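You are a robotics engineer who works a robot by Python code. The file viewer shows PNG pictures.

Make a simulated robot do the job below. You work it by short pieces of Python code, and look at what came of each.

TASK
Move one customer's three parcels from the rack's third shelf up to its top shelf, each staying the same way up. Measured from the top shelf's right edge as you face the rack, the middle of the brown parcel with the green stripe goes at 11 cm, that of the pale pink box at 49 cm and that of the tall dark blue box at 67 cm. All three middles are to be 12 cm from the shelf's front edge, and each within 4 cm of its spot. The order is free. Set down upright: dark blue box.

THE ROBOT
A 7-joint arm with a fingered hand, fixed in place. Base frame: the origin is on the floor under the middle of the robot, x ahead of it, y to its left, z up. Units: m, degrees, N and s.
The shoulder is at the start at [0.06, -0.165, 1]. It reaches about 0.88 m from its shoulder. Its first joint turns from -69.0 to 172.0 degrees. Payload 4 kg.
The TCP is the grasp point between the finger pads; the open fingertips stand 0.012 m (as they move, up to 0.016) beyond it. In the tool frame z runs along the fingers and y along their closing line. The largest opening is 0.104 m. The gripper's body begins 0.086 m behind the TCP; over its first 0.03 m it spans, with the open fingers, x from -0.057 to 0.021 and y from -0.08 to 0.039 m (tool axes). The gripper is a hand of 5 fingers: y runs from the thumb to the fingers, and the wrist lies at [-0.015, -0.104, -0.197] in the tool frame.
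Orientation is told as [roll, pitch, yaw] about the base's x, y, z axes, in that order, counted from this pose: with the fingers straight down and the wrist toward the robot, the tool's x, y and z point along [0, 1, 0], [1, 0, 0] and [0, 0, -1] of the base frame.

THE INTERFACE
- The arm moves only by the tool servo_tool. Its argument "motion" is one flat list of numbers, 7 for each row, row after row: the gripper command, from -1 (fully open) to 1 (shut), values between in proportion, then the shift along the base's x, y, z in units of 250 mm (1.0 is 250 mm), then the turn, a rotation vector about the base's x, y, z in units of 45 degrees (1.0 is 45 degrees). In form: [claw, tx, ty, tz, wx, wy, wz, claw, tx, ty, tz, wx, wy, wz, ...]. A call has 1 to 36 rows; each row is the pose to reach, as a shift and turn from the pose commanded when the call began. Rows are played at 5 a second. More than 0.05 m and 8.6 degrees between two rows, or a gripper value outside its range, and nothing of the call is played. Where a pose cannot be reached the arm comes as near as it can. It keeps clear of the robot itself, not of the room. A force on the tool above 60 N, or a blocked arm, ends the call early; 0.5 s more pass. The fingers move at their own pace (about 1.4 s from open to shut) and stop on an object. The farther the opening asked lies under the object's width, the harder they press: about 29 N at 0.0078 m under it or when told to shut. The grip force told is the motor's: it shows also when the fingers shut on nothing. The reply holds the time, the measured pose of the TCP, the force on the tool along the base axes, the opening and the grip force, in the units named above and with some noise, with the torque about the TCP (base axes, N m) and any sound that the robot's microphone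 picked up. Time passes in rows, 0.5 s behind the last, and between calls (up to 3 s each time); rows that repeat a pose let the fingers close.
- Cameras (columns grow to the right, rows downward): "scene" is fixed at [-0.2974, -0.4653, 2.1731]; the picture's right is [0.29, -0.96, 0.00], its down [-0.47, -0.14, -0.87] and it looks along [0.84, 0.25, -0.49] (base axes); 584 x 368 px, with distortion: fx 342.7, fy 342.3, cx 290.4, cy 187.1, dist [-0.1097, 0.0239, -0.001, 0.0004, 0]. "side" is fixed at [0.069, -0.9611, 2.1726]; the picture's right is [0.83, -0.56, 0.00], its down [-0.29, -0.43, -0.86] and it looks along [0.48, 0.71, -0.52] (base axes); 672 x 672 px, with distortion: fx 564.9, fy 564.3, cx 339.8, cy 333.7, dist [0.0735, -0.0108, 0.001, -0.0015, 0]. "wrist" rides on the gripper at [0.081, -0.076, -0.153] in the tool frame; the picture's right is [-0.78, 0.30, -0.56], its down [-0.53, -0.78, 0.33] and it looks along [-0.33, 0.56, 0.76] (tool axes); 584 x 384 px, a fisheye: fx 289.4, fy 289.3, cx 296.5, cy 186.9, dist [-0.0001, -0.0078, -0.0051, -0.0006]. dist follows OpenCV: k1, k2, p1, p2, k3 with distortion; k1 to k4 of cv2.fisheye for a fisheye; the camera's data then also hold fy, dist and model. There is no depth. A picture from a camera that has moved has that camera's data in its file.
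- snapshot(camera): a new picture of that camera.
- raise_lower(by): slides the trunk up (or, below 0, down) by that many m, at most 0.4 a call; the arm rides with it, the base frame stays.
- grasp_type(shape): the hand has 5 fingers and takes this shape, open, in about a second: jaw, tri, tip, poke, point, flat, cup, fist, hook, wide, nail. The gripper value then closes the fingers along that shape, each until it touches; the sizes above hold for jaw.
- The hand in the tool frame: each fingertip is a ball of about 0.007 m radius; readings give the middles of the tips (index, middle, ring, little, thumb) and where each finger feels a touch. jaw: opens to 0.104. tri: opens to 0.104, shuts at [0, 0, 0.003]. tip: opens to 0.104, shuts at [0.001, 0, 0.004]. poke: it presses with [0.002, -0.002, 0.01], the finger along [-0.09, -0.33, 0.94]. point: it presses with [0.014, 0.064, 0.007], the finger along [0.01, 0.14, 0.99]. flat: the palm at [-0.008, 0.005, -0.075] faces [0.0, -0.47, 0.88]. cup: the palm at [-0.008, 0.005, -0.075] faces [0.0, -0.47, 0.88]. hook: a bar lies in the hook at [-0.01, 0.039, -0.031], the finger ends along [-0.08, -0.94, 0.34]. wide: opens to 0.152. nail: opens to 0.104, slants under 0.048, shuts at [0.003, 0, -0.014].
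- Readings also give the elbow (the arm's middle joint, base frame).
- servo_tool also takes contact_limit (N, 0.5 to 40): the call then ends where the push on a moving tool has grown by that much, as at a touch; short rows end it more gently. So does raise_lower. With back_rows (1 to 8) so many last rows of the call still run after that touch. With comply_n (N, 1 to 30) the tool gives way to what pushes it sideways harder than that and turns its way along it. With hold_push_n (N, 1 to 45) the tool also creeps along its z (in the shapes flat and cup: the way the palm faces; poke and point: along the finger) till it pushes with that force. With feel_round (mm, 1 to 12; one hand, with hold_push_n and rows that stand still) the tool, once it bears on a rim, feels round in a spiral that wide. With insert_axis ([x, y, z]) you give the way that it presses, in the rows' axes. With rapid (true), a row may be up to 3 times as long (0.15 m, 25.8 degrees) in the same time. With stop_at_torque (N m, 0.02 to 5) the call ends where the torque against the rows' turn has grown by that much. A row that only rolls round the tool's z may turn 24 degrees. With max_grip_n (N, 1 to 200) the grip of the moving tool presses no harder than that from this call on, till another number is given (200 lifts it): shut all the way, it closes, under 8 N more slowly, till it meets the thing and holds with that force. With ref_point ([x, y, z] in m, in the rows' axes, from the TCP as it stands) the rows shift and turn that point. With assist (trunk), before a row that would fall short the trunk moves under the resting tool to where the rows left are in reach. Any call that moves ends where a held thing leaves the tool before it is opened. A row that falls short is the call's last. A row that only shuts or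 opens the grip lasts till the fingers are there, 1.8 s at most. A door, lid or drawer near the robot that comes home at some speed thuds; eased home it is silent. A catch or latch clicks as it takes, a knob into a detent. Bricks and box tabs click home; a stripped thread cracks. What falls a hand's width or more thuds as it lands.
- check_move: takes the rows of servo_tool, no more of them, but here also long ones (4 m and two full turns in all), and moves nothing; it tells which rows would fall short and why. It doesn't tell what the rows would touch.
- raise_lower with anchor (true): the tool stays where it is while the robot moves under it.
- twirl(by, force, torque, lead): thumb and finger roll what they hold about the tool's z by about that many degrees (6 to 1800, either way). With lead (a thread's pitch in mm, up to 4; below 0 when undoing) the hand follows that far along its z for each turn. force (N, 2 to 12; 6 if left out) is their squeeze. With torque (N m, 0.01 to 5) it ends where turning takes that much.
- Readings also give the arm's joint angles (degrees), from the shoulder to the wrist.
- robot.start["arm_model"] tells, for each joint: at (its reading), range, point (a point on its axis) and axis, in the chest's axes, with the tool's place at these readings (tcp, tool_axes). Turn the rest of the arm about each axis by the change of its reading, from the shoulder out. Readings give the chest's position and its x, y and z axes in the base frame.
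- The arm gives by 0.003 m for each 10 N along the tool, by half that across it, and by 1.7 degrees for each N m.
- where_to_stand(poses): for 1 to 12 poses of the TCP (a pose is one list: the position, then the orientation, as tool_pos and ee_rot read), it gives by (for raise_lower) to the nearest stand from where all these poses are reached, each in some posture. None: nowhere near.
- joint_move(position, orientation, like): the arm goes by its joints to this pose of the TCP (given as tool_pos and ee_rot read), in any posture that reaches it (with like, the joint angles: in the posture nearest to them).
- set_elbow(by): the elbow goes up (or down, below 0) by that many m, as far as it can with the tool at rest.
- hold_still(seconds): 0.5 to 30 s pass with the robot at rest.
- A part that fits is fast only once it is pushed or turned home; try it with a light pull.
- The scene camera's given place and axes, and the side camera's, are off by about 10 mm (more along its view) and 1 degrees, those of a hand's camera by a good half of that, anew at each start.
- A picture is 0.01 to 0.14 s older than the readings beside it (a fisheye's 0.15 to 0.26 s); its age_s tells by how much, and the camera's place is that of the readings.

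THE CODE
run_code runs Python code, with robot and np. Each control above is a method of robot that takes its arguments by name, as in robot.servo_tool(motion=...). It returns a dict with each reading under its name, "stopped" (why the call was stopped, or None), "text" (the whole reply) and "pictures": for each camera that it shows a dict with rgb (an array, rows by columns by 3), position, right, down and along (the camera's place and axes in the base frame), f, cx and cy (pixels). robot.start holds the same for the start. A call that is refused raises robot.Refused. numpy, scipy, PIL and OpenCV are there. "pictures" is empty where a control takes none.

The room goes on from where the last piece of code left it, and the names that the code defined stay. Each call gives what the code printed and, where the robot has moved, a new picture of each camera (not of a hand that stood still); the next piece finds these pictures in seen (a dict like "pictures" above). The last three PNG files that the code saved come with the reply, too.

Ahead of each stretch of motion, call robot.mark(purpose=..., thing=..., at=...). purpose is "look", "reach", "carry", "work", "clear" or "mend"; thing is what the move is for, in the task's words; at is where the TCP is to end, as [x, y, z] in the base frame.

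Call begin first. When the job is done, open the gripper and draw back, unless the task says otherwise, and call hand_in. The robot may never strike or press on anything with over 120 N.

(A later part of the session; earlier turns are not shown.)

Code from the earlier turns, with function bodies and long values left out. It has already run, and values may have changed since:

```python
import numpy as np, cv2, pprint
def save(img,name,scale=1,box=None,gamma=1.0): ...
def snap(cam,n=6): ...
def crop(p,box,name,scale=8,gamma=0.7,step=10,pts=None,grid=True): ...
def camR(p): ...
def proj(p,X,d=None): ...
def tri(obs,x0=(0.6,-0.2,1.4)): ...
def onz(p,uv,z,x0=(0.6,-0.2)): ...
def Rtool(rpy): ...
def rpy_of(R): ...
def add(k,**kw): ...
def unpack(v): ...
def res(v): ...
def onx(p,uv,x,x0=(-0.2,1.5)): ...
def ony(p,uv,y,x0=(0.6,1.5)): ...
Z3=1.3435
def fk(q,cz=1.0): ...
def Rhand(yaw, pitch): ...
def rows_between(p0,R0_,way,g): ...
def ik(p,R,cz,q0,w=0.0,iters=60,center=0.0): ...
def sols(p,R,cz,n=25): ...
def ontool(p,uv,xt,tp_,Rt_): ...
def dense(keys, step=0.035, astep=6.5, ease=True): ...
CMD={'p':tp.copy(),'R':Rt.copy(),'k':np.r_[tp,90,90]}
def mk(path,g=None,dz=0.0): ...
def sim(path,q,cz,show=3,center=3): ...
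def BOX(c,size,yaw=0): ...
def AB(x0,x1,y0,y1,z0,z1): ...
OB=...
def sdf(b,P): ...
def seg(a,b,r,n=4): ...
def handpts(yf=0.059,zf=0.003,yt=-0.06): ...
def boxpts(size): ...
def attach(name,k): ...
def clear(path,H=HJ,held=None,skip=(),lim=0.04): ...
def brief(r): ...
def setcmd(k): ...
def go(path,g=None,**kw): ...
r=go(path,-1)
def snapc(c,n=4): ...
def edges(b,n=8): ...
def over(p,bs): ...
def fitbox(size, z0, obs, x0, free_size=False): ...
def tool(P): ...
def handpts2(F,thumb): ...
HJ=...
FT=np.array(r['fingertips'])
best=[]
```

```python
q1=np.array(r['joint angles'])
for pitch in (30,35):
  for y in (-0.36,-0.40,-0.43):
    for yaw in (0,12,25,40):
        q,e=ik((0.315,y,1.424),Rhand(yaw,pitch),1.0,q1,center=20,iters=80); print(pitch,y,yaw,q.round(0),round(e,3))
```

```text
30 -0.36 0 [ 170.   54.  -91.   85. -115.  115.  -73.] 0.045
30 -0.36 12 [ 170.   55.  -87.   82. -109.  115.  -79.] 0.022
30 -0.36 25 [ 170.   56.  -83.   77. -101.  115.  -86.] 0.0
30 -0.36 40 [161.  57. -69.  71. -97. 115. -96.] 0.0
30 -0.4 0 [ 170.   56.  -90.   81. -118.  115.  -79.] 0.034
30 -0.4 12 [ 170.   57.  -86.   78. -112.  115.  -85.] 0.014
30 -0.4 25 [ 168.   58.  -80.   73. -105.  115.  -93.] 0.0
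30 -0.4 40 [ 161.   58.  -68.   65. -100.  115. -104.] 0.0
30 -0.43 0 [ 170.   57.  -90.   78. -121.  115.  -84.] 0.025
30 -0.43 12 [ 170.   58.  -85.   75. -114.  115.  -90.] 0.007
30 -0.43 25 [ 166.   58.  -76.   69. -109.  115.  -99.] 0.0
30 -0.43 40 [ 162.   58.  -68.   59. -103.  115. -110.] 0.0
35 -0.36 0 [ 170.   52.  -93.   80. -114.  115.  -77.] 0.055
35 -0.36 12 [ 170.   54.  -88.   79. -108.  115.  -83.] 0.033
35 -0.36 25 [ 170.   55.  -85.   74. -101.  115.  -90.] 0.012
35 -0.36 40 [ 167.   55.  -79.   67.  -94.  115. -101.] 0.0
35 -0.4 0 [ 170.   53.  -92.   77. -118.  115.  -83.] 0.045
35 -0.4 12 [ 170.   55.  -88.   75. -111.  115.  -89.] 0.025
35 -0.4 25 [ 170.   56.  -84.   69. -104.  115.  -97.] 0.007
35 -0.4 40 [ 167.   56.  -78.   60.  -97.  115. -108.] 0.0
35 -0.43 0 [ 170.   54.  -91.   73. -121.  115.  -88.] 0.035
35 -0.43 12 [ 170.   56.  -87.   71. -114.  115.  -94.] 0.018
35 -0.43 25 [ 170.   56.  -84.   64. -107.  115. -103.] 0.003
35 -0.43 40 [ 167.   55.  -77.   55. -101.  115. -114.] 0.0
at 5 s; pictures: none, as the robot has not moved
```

```python
pk_g=np.array([0.521,-0.4385,Z3+0.0655,12,34])
keys=[CMD['k'],(0.458,-0.430,1.421,14,28),(0.49,-0.4395,1.419,12,34),pk_g]
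clear(dense(keys,step=0.004),HJ,lim=0.03)
path=dense(keys,step=0.016,astep=4)
robot.mark(purpose='reach',thing='pale pink box',at=[float(x) for x in pk_g[:3]])
r=go(path,-1)
W2=snapc('wrist'); crop(W2,(160,60,480,384),'a.png',4,pts=over(W2,[OB['pink']]),step=20)
s2=snapc('side'); crop(s2,(300,440,460,600),'b.png',7,pts=over(s2,[OB['pink']]))
```

```text
{('hand', 'shelf3'): (0.027, 0), ('hand', 'pink'): (-0.0, 27), ('hand', 'brown'): (0.008, 16)}
stopped None | time 7.3 | tool_pos [0.5207, -0.4387, 1.4094] | ee_rot [56.1, -0.1, -78.2] | contact_force [-0.7, -1.7, 0.9] | torque [-0.01, -0.04, -0.03] | grip_width 0.1029 | grip_force 0.1 | joint angles [151.5, 44.7, -88.2, 52.7, -117.9, 96.0, -91.7] | elbow [0.1806, -0.3882, 1.2226] | chest position [0.001, -0.0044, 1.001] | 
fingertips [[0.0058, 0.0577, 0.0021], [-0.0109, 0.0591, 0.0035], [-0.0277, 0.0585, 0.0005], [-0.0428, 0.0571, -0.0193], [-0.0004, -0.0594, 0.0021]]
touch [[0.0077, 0.0474, -0.0067], None, None, None, None]
joints allow a turn about the tool's z of [20.0, -70.0]
pos err [-0.0003 -0.0002  0.0004] rot err [-0.1 -0.1 -0.2]
at 7 s; pictures: scene, wrist, side, a.png, b.png
```

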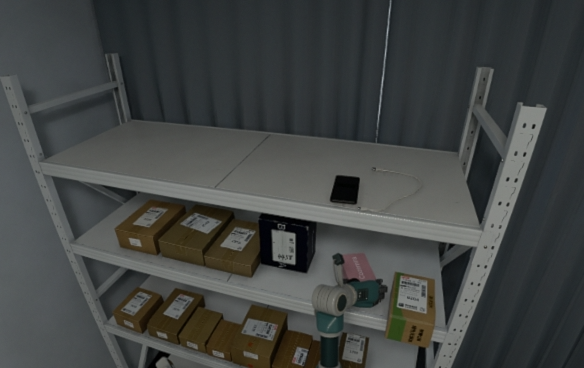

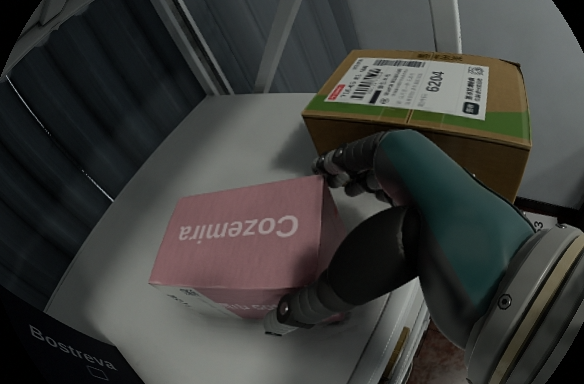

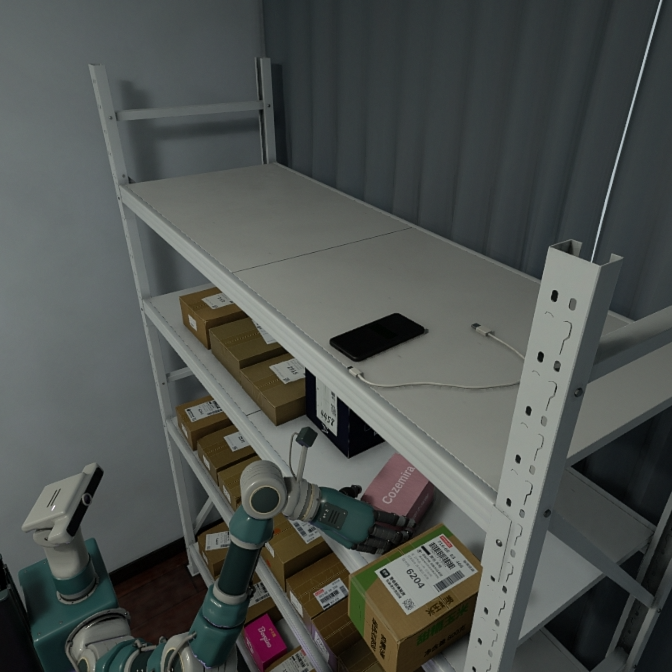

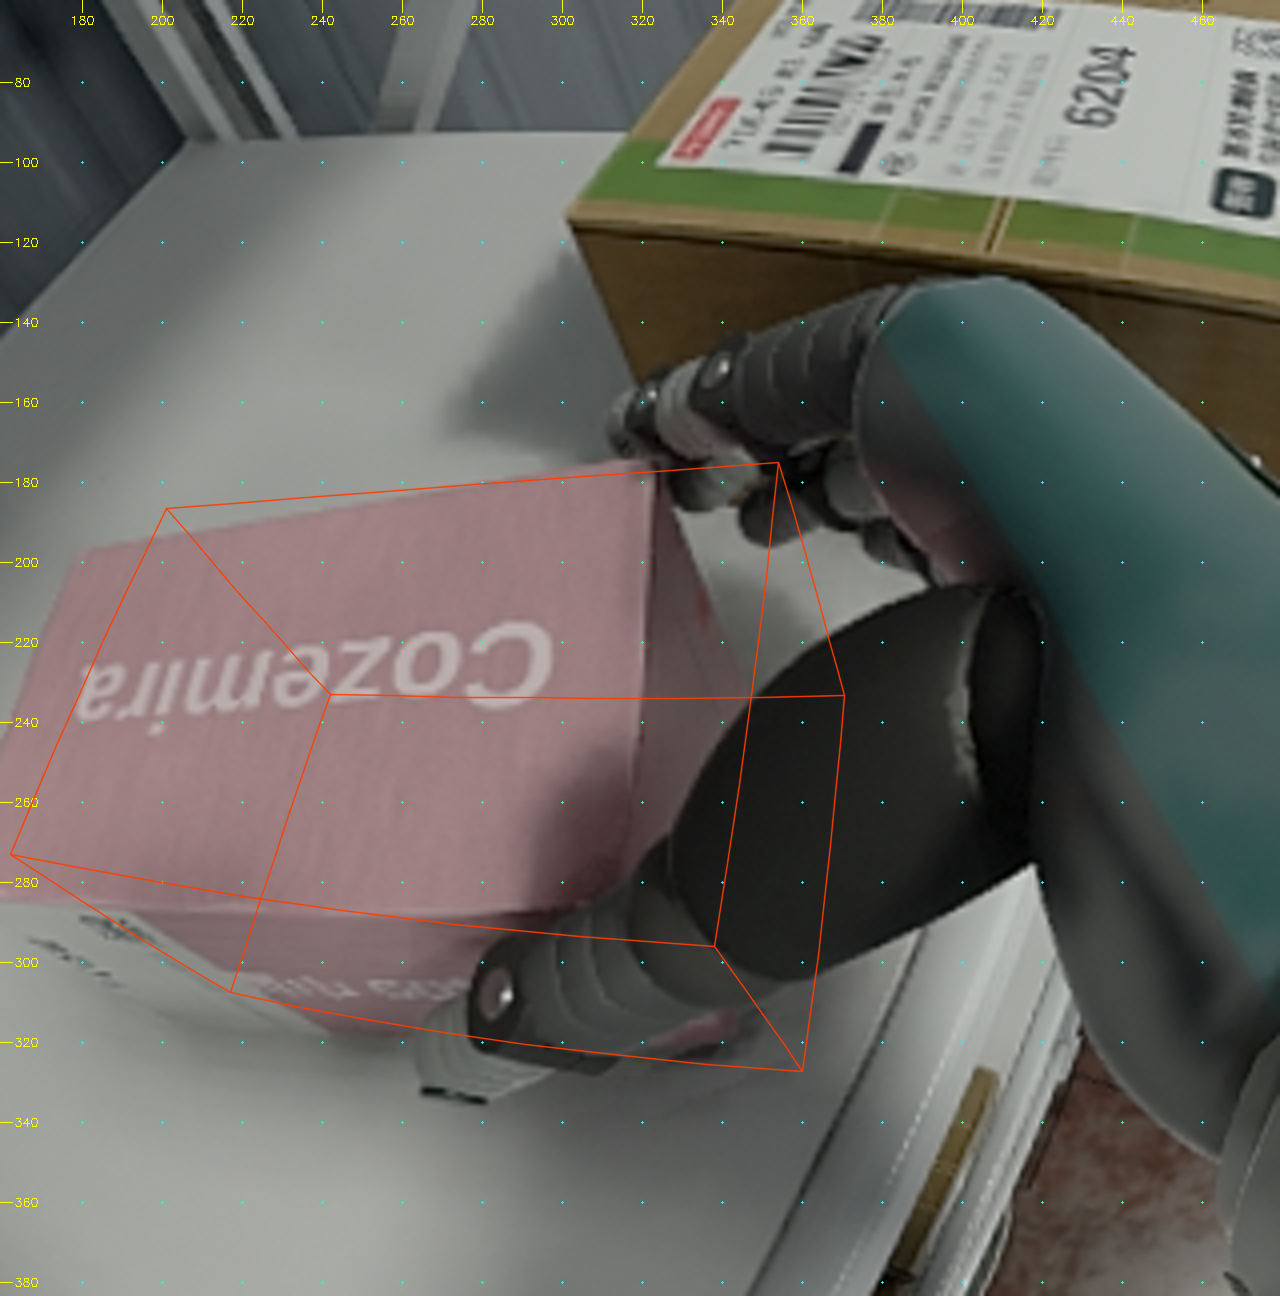

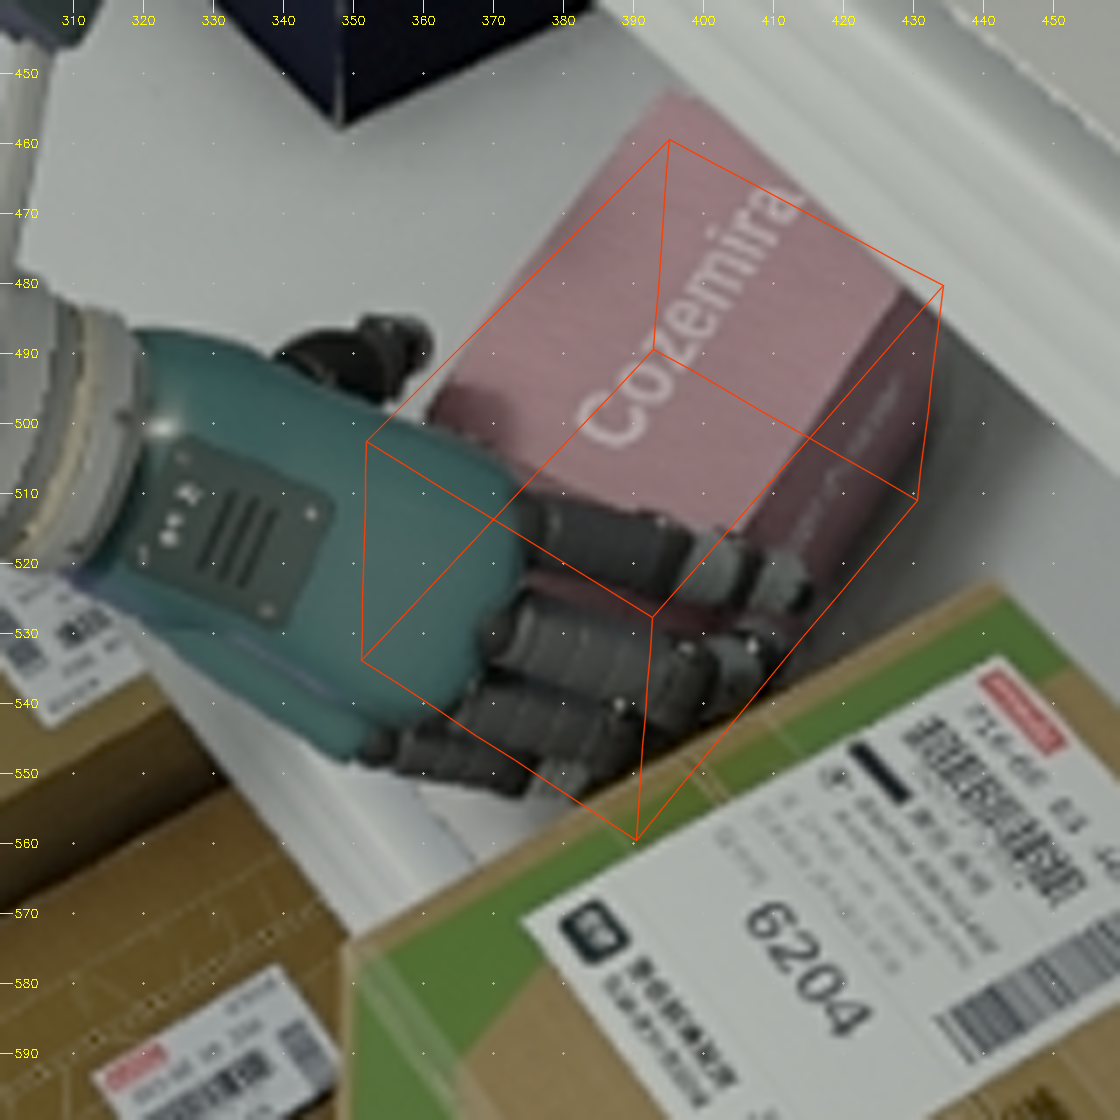

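```python
crop(W2,(130,150,400,345),'a.png',5,step=10)
obs=[(W2,(-1,-1,1),(323.5,174)),(W2,(1,-1,1),(179.5,197.5)),(W2,(1,1,1),(149,284)),(s2,(1,1,1),(395.3,451.5))]
pb,yy=fitbox([.134,.084,.078],Z3,obs,(0.56,-0.42,22))
crop(W2,(130,150,400,345),'b.png',5,step=10,pts=over(W2,[pb]))
k=CMD['k']; R=Rhand(*k[3:]); tpm=np.array(r['tool_pos'])
C=np.array([[-1,-1,1],[-1,1,1],[-1,-1,-1],[-1,1,-1]])*pb[1]@pb[2].T+pb[0]; print((C-tpm)@R)
L=(tpm+FT@R.T-pb[0])@pb[2]; print(L+[.067,0,-.039])
```

```text
[ 0.5676 -0.4182 23.7832] [ 0.3 -0.1 -0.2  0.4 -1.7 -0.8 -1.4  1.8]
[[ 0.0062  0.0445 -0.0125]
 [-0.0034 -0.0378 -0.0267]
 [-0.0585  0.0445  0.0311]
 [-0.0681 -0.0378  0.0169]]
[[ 0.0089 -0.0574 -0.0085]
 [ 0.0006 -0.0571 -0.0231]
 [-0.0109 -0.0541 -0.0353]
 [-0.0349 -0.0476 -0.0368]
 [ 0.0294  0.058  -0.0136]]
at 7 s; pictures: a.png, b.png
```

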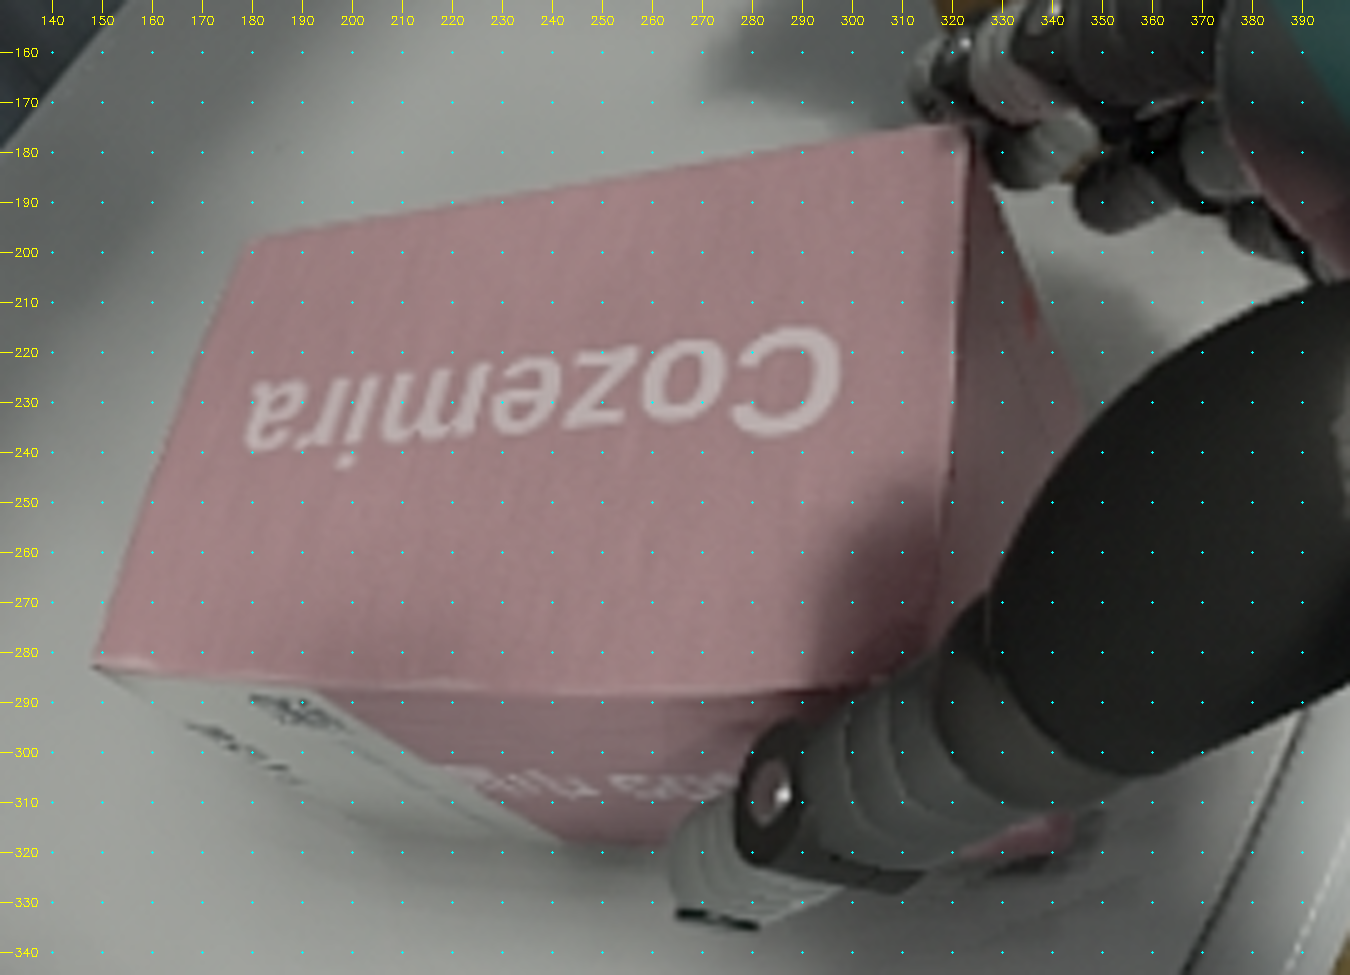

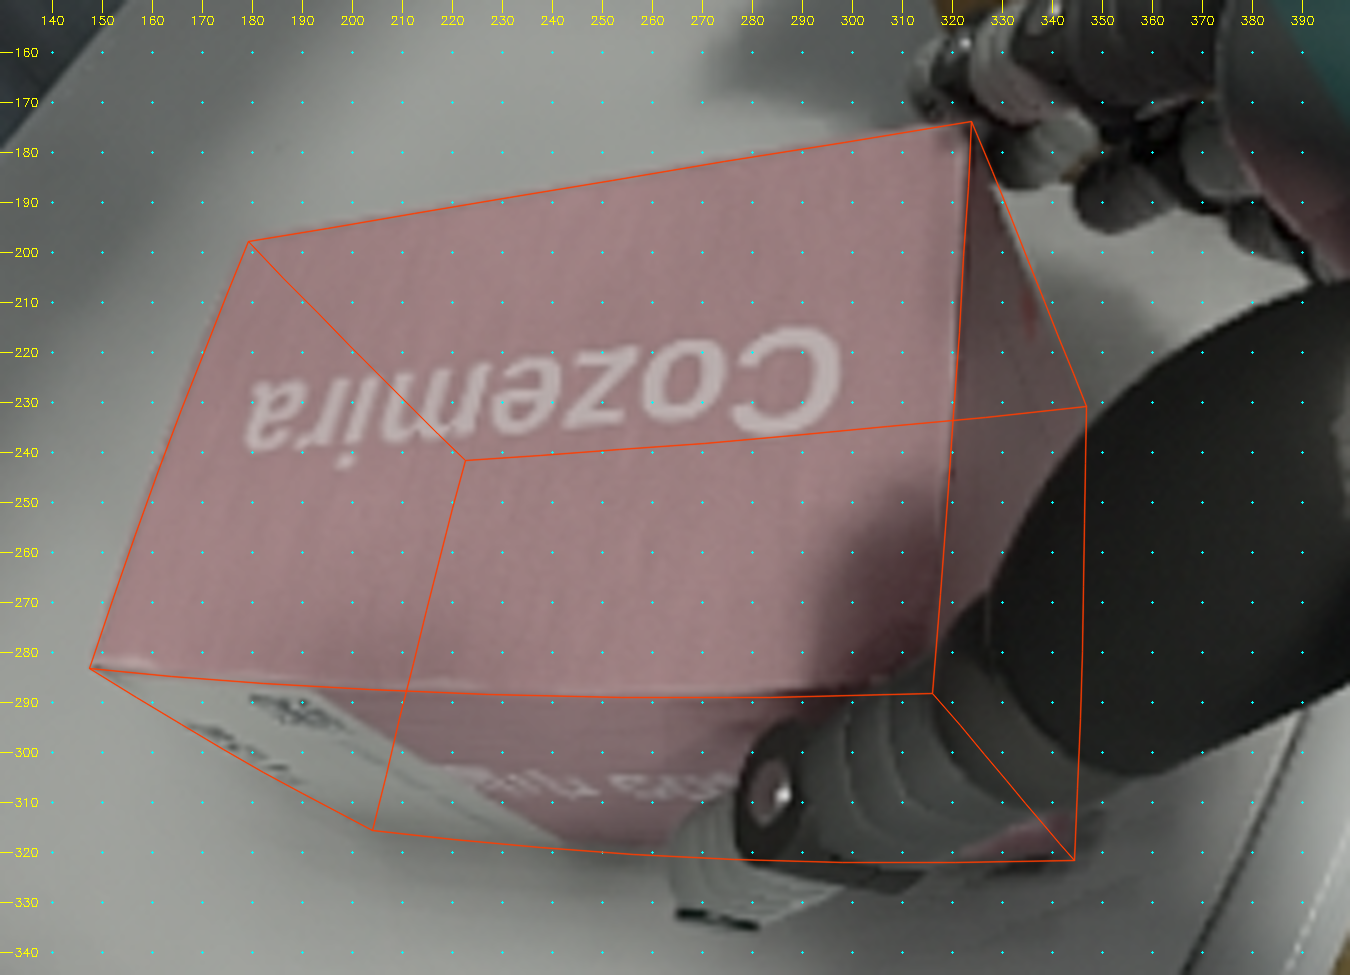

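```python
OB['pink']=BOX([.5678,-.4180,Z3+.039],[.134,.084,.078],23.8)
b=OB['pink']; best=[]
for pitch in (34,40,46,52):
 for yaw in (20,24,28):
  R=Rhand(yaw,pitch); HR=HJ[:,:3]@R.T; FR=FT@R.T
  for h in np.arange(0.062,0.073,0.002):
   for s in np.arange(0.02,0.056,0.004):
    for l in np.arange(-0.006,0.005,0.001):
        p=b[0]+b[2]@np.array([-.067+s,l,h-.039]); W=HR+p
        dp=(sdf(b,W)-HJ[:,3]).min()
        if dp<0.001: continue
        db=(sdf(OB['brown'],W)-HJ[:,3]).min()
        if db<0.005: continue
        L=(p+FR-b[0])@b[2]; dep=np.minimum(L[:,0]+.067,0.039-L[:,2])
        best.append((round(float(min(dep[0]+0.004,dep[1]-0.003,dep[2]+0.001,dep[4]-0.001)+min(dp,0.003)),4),np.r_[p,yaw,pitch].round(4),round(s,3),round(l,3),dep.round(3),round(dp,4),round(db,4)))
for pitch in (34,40,46,52):
    for x in sorted([a for a in best if a[1][4]==pitch],key=lambda a:-a[0])[:3]: print(*x)
```

```text
0.0103 [ 0.5321 -0.4337  1.4135 20.     34.    ] 0.028 0.0 [ 0.004  0.019  0.009 -0.016  0.01 ] 0.0019 0.0128
0.0103 [ 0.5358 -0.4321  1.4135 20.     34.    ] 0.032 0.0 [ 0.004  0.019  0.013 -0.012  0.01 ] 0.0019 0.0146
0.0103 [ 0.5394 -0.4305  1.4135 20.     34.    ] 0.036 0.0 [ 0.004  0.019  0.017 -0.008  0.01 ] 0.0019 0.0163
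0.0121 [ 0.5358 -0.4321  1.4115 20.     40.    ] 0.032 0.0 [ 0.007  0.021  0.011 -0.014  0.012] 0.0014 0.0151
0.0121 [ 0.5394 -0.4305  1.4115 20.     40.    ] 0.036 0.0 [ 0.007  0.021  0.015 -0.01   0.012] 0.0014 0.0168
0.0121 [ 0.5431 -0.4289  1.4115 20.     40.    ] 0.04 0.0 [ 0.007  0.021  0.019 -0.006  0.012] 0.0014 0.0186
0.0139 [ 0.5358 -0.4321  1.4095 24.     46.    ] 0.032 0.0 [ 0.009  0.022  0.013 -0.012  0.014] 0.0011 0.0139
0.0139 [ 0.5394 -0.4305  1.4095 24.     46.    ] 0.036 0.0 [ 0.009  0.022  0.017 -0.008  0.014] 0.0011 0.0156
0.0139 [ 0.5431 -0.4289  1.4095 24.     46.    ] 0.04 0.0 [ 0.009  0.022  0.021 -0.004  0.014] 0.0011 0.0173
0.0145 [ 0.5394 -0.4305  1.4095 24.     52.    ] 0.036 0.0 [ 0.01   0.021  0.015 -0.009  0.014] 0.0016 0.0162
0.0145 [ 0.5431 -0.4289  1.4095 24.     52.    ] 0.04 0.0 [ 0.01   0.021  0.019 -0.005  0.014] 0.0016 0.0179
0.0145 [ 0.5468 -0.4273  1.4095 24.     52.    ] 0.044 0.0 [ 0.01   0.021  0.023 -0.001  0.014] 0.0016 0.0197
at 7 s; pictures: none, as the robot has not moved
```

```python
def inbox(b,s,l,h,yaw,pitch): return np.r_[b[0]+b[2]@np.array([-b[1][0]+s,l,h-b[1][2]]),yaw,pitch]
print((CMD['p']-b[0])@b[2]+b[1]*[1,0,1])
pk_g=inbox(b,0.035,-0.0003,0.0678,22,38)
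keys=[CMD['k'],inbox(b,0.016,-0.002,0.0725,16,35),inbox(b,0.029,-0.001,0.0735,22,38),pk_g]
for k in dense(keys,step=0.004,astep=2): 
    W=HJ[:,:3]@Rhand(*k[3:]).T+k[:3]; print(round((sdf(b,W)-HJ[:,3]).min(),4),end=' ')
path=dense(keys,step=0.008,astep=3.5)
robot.mark(purpose='mend',thing='pale pink box',at=[float(x) for x in pk_g[:3]])
path=[np.r_[k,-1] for k in path]+[np.r_[pk_g,-1],np.r_[pk_g,1]]
r=go(path)
W3=snapc('wrist'); crop(W3,(130,110,430,345),'a.png',5,pts=over(W3,[OB['pink']]),step=10)
s3=snapc('side'); crop(s3,(300,440,460,600),'b.png',7,pts=over(s3,[OB['pink']]))
```

```text
[0.0159 0.0001 0.0655]
-0.0006 0.0012 0.0025 0.0026 0.0027 0.0029 0.0032 0.0033 0.0022 0.0015 0.0012 stopped None | time 10.4 | tool_pos [0.537, -0.4287, 1.4107] | ee_rot [52.1, -0.2, -68.0] | contact_force [0.4, 1.1, 0.0] | torque [0.0, -0.03, 0.01] | grip_width 0.0849 | grip_force 28.9 | joint angles [150.2, 40.0, -85.7, 39.9, -112.3, 93.5, -105.8] | elbow [0.1959, -0.3682, 1.2382] | chest position [0.0012, -0.004, 1.001] | 
mean force [-0.02, 0.14, -0.01]
fingertips [[0.0056, 0.047, 0.0035], [-0.0109, 0.0486, 0.0042], [-0.0279, 0.0479, 0.001], [-0.0419, 0.0443, -0.0128], [0.0014, -0.05, 0.0043]]
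touch [[0.0063, 0.0427, 0.0039], [-0.0106, 0.0434, 0.0042], [-0.0287, 0.043, 0.0007], None, [-0.0018, -0.0435, -0.0158]]
joints allow a turn about the tool's z of [10.0, -60.0]
pos err [-0.0016  0.0025 -0.0006] rot err [-0.1 -0.2  0. ]
at 10 s; pictures: scene, wrist, side, a.png, b.png
```

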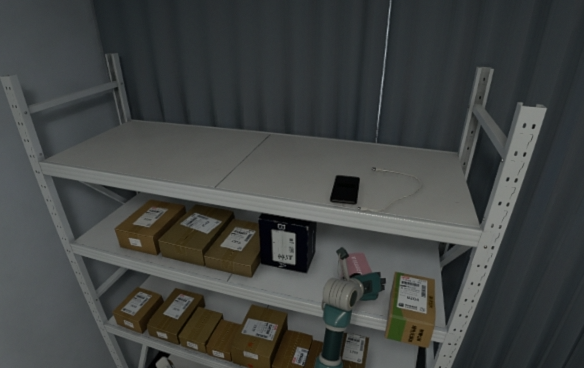

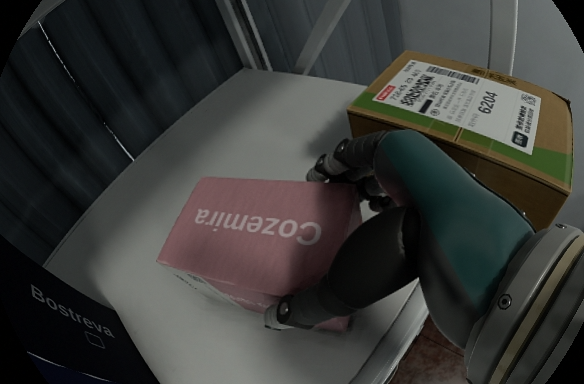

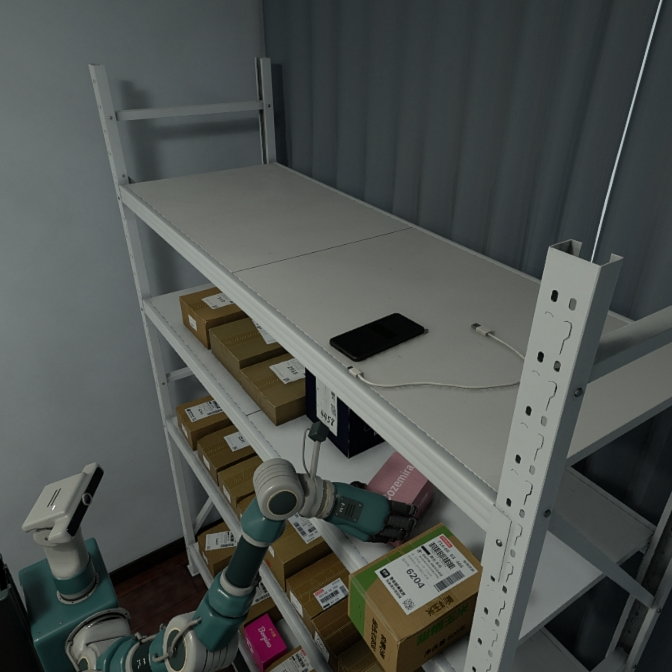

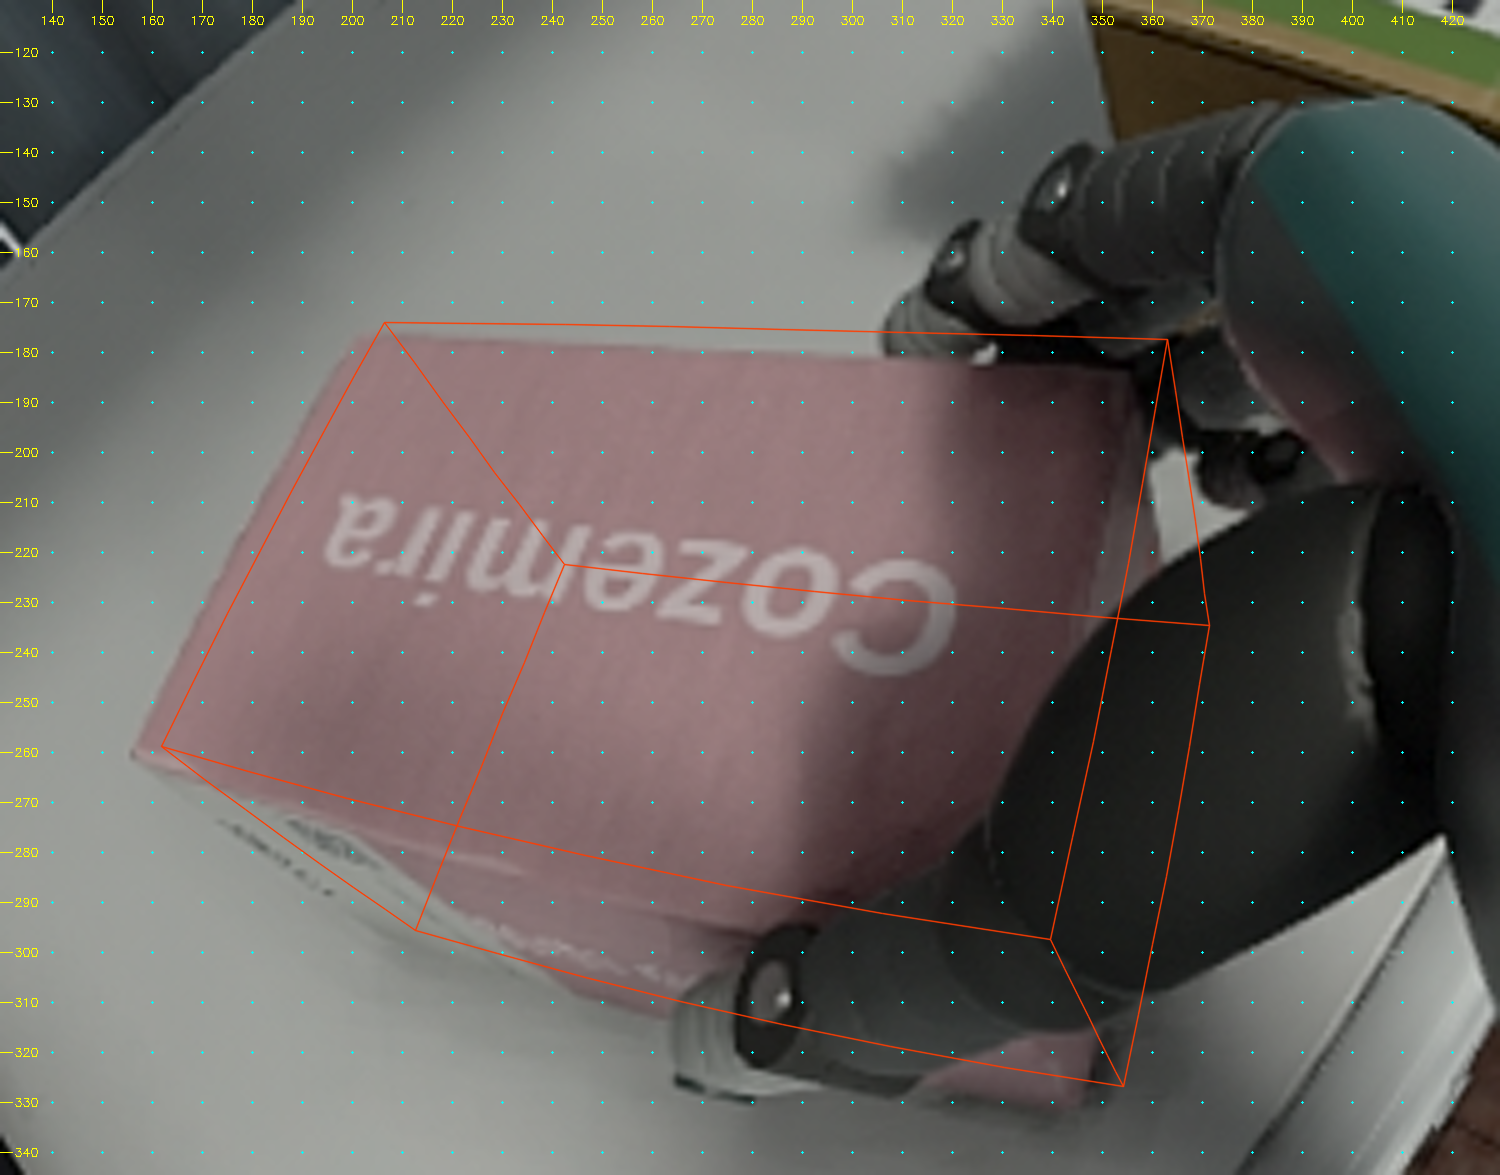

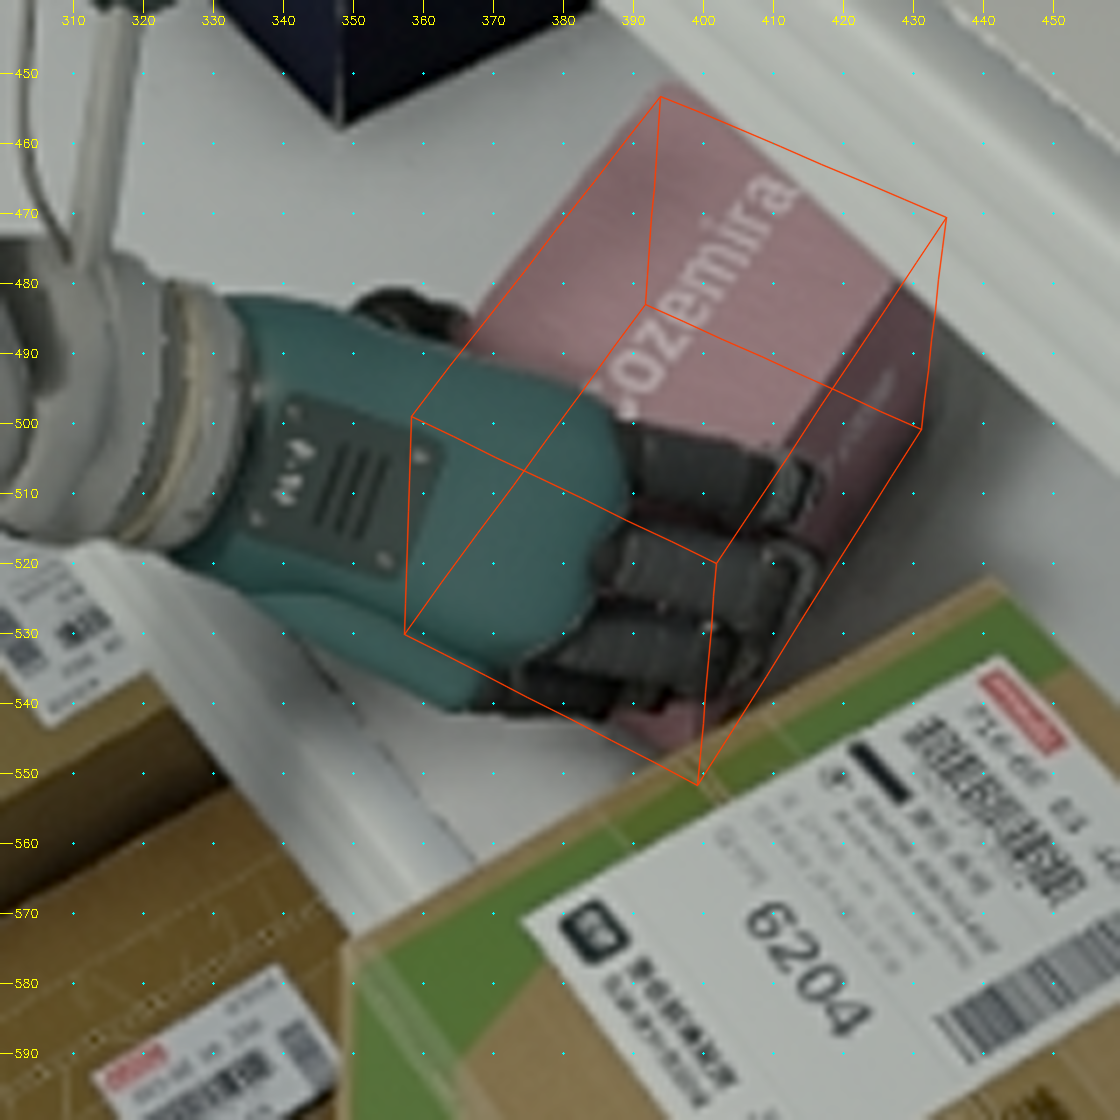

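```python
obs=[(W3,(-1,-1,1),(356.5,184)),(W3,(1,-1,1),(202,176.5)),(W3,(1,1,1),(156,260.5)),(W3,(-1,1,-1),(347.5,331))]
pb,yy=fitbox([.134,.084,.078],Z3,obs,(0.56,-0.42,22)); OB['pink']=pb
held=attach('pink',pk_g)
for ko in [(0.315,-0.395,1.428,45,35),(0.315,-0.38,1.428,45,34),(0.315,-0.395,1.428,42,32)]:
    keys=[pk_g,pk_g+[-0.008,0.003,0.016,0,0],(0.43,-0.405,1.432,30,36),ko]
    out=dense(keys,step=0.03)
    clear(dense(keys,step=0.008),HJ,held=held,skip=['pink'])
    print(len(out),robot.check_move(motion=mk(out,1))['text'].split('\n')[0], (held@Rhand(*ko[3:]).T+ko[:3]).max(0),(held@Rhand(*ko[3:]).T+ko[:3]).min(0))
q=sim(out,np.array(r['joint angles']),1.0)
```

```text
[ 0.5701 -0.4128 22.987 ] [ 0.3 -1.4 -0.1 -0.2  0.3  0.4 -0.7  0.6]
{('hand', 'shelf3'): (0.038, 0), ('held', 'shelf3'): (0.003, 0), ('hand', 'brown'): (0.016, 0), ('hand', 'topbeam'): (0.031, 2)}
10 every row is in reach [ 0.416  -0.286   1.4436] [ 0.2597 -0.4435  1.3586]
{('hand', 'shelf3'): (0.038, 0), ('held', 'shelf3'): (0.003, 0), ('hand', 'brown'): (0.016, 0), ('hand', 'topbeam'): (0.031, 2)}
10 every row is in reach [ 0.4167 -0.2702  1.4454] [ 0.2596 -0.4286  1.3582]
{('hand', 'shelf3'): (0.038, 0), ('held', 'shelf3'): (0.003, 0), ('hand', 'brown'): (0.016, 0), ('hand', 'topbeam'): (0.031, 2)}
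10 every row is in reach [ 0.4208 -0.2862  1.449 ] [ 0.26   -0.4439  1.3573]
0 [ 0.535 -0.43   1.421 22.    38.   ] [ 151.   37.  -86.   33. -112.   93. -109.] el [ 0.2  -0.35  1.25] wr [ 0.34 -0.39  1.53] 
3 [ 0.462 -0.411  1.432 27.012 36.786] [ 156.   45.  -83.   48. -109.  101. -106.] el [ 0.16 -0.39  1.23] wr [ 0.27 -0.39  1.54] 
6 [ 0.375 -0.399  1.431 35.353 34.335] [ 161.   52.  -76.   58. -103.  110. -106.] el [ 0.13 -0.42  1.21] wr [ 0.17 -0.41  1.53] 
9 [ 0.315 -0.395  1.428 42.    32.   ] [ 164.   56.  -71.   61.  -98.  115. -106.] el [ 0.11 -0.44  1.2 ] wr [ 0.11 -0.43  1.52]
at 10 s; pictures: scene, wrist, side
```

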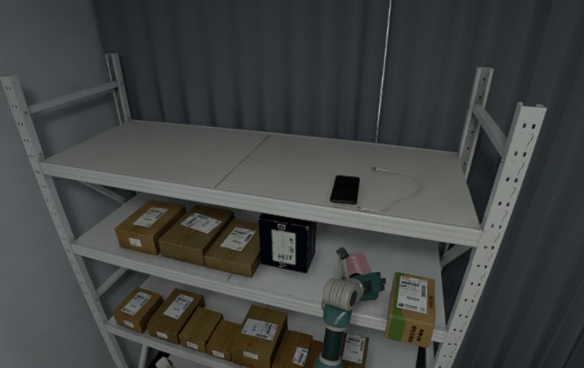

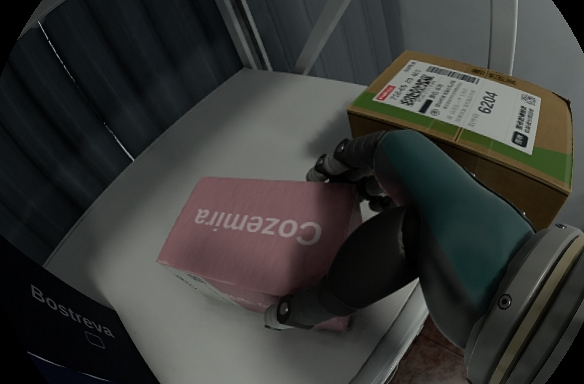

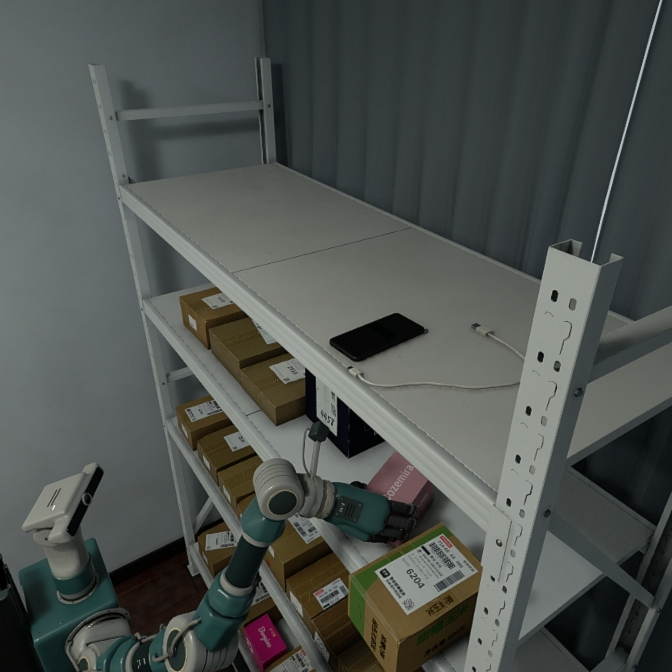

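```python
ko=np.array((0.315,-0.392,1.428,45,35))
robot.mark(purpose='carry',thing='pale pink box',at=[0.535,-0.215,1.768])
k1=pk_g+[-0.025,0.008,0.021,2,0]
path=list(dense([pk_g,pk_g+[-0.005,0.002,0.014,0,0],k1],step=0.02))
r=go(path+[k1],1)
W4=snapc('wrist'); crop(W4,(130,110,430,345),'a.png',4,step=10)
```

```text
stopped None | time 11.8 | tool_pos [0.5112, -0.421, 1.432] | ee_rot [52.0, 0.0, -66.1] | contact_force [-0.5, 0.1, -1.7] | torque [-0.04, 0.09, -0.02] | grip_width 0.0837 | grip_force 29.6 | joint angles [153.2, 37.1, -85.1, 34.8, -111.5, 95.9, -109.6] | elbow [0.1873, -0.354, 1.2549] | chest position [0.0028, -0.0033, 1.0002] | 
fingertips [[0.0056, 0.047, 0.0035], [-0.0109, 0.0486, 0.0042], [-0.0279, 0.0479, 0.001], [-0.042, 0.0421, -0.0129], [0.0009, -0.048, 0.0048]]
touch [[0.0055, 0.0427, 0.0038], [-0.0111, 0.0445, 0.0048], [-0.0278, 0.0445, 0.0002], None, [0.0007, -0.0442, 0.0008]]
joints allow a turn about the tool's z of [10.0, -60.0]
pos err [-0.0024  0.0022 -0.0003] rot err [-0.   0.  -0.1]
at 12 s; pictures: scene, wrist, side, a.png
```

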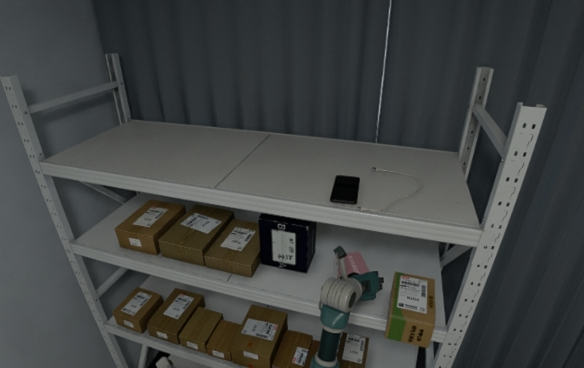

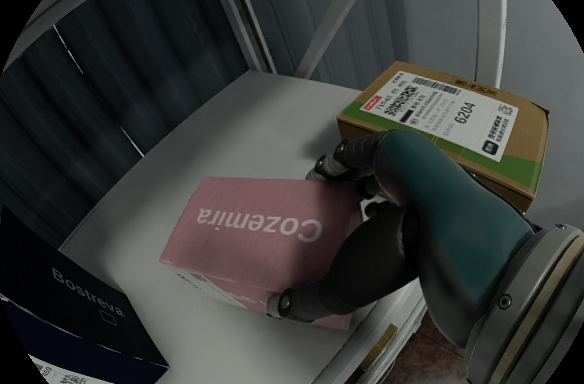

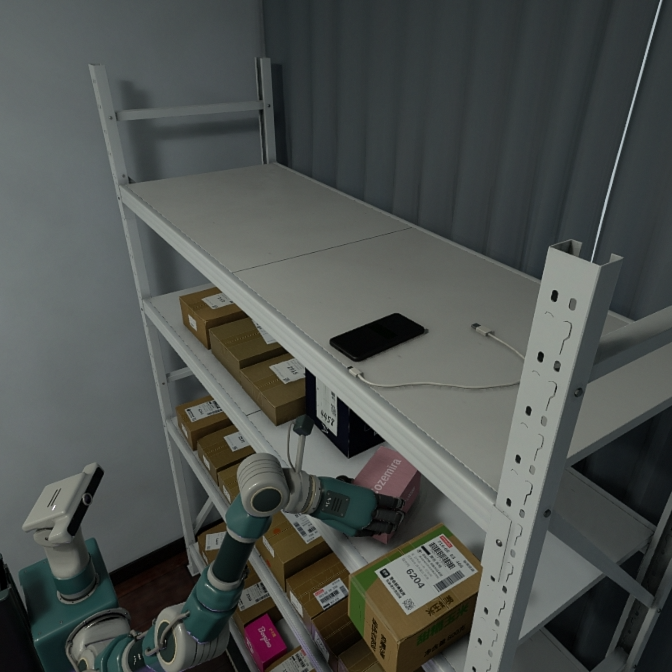

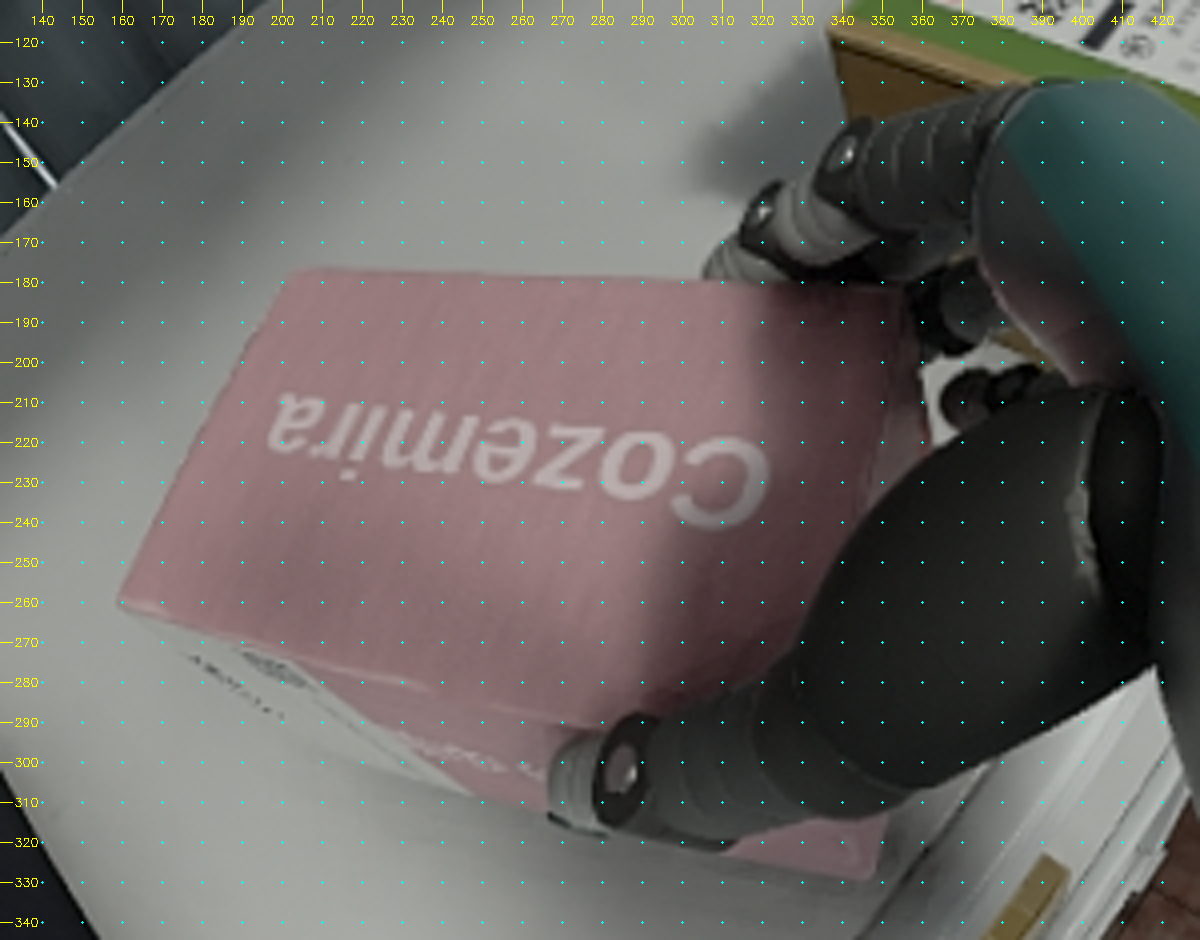

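```python
out=dense([k1,(0.43,-0.405,1.432,31,36.5),ko],step=0.035)
print(robot.check_move(motion=mk(out,1))['text'].split('\n')[0])
r=go(out,1)
ok=r['stopped'] is None and np.linalg.norm(np.array(r['tool_pos'])-ko[:3])<0.008 and r['grip_force']>15 and r['grip_width']>0.075
if ok:
    r=robot.raise_lower(by=0.4); brief(r); setcmd(ko+[0,0,0.4,0,0])
W5=snapc('wrist')
```

```text
every row is in reach
stopped None | time 13.9 | tool_pos [0.3135, -0.3893, 1.4283] | ee_rot [54.8, 0.1, -45.1] | contact_force [-0.3, 0.8, -1.8] | torque [-0.08, 0.06, -0.02] | grip_width 0.0837 | grip_force 28.5 | joint angles [166.8, 53.9, -76.5, 57.9, -94.2, 115.4, -109.6] | elbow [0.1052, -0.429, 1.2111] | chest position [0.0009, -0.0038, 1.0] | 
fingertips [[0.0056, 0.047, 0.0035], [-0.0109, 0.0486, 0.0042], [-0.0271, 0.0474, 0.0005], [-0.0421, 0.0421, -0.0123], [0.0001, -0.049, 0.004]]
touch [[0.0057, 0.0427, 0.0037], [-0.011, 0.0429, 0.0049], [-0.027, 0.0444, 0.0002], None, [-0.0003, -0.0433, 0.0011]]
joints allow a turn about the tool's z of [0.0, -70.0]
pos err [-0.0015  0.0027  0.0003] rot err [-0.1  0.2 -0.1]
stopped None | time 19.2 | tool_pos [0.3129, -0.3904, 1.8282] | ee_rot [54.8, 0.2, -45.1] | contact_force [0.0, 0.7, -1.9] | torque [-0.1, 0.04, 0.05] | grip_width 0.0838 | grip_force 29.1 | joint angles [167.3, 53.4, -77.2, 57.2, -94.0, 115.2, -109.8] | elbow [0.1026, -0.4274, 1.6134] | chest position [0.0015, -0.0045, 1.3977] | 
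fingertips [[0.0045, 0.046, 0.0032], [-0.0122, 0.0473, 0.0039], [-0.0285, 0.0478, 0.0012], [-0.0421, 0.0421, -0.0123], [-0.0001, -0.0489, 0.0032]]
touch [[0.0049, 0.043, 0.004], [-0.0117, 0.0427, 0.0042], [-0.0287, 0.0432, 0.0015], None, [0.0004, -0.0439, 0.0008]]
at 19 s; pictures: scene, wrist, side
```

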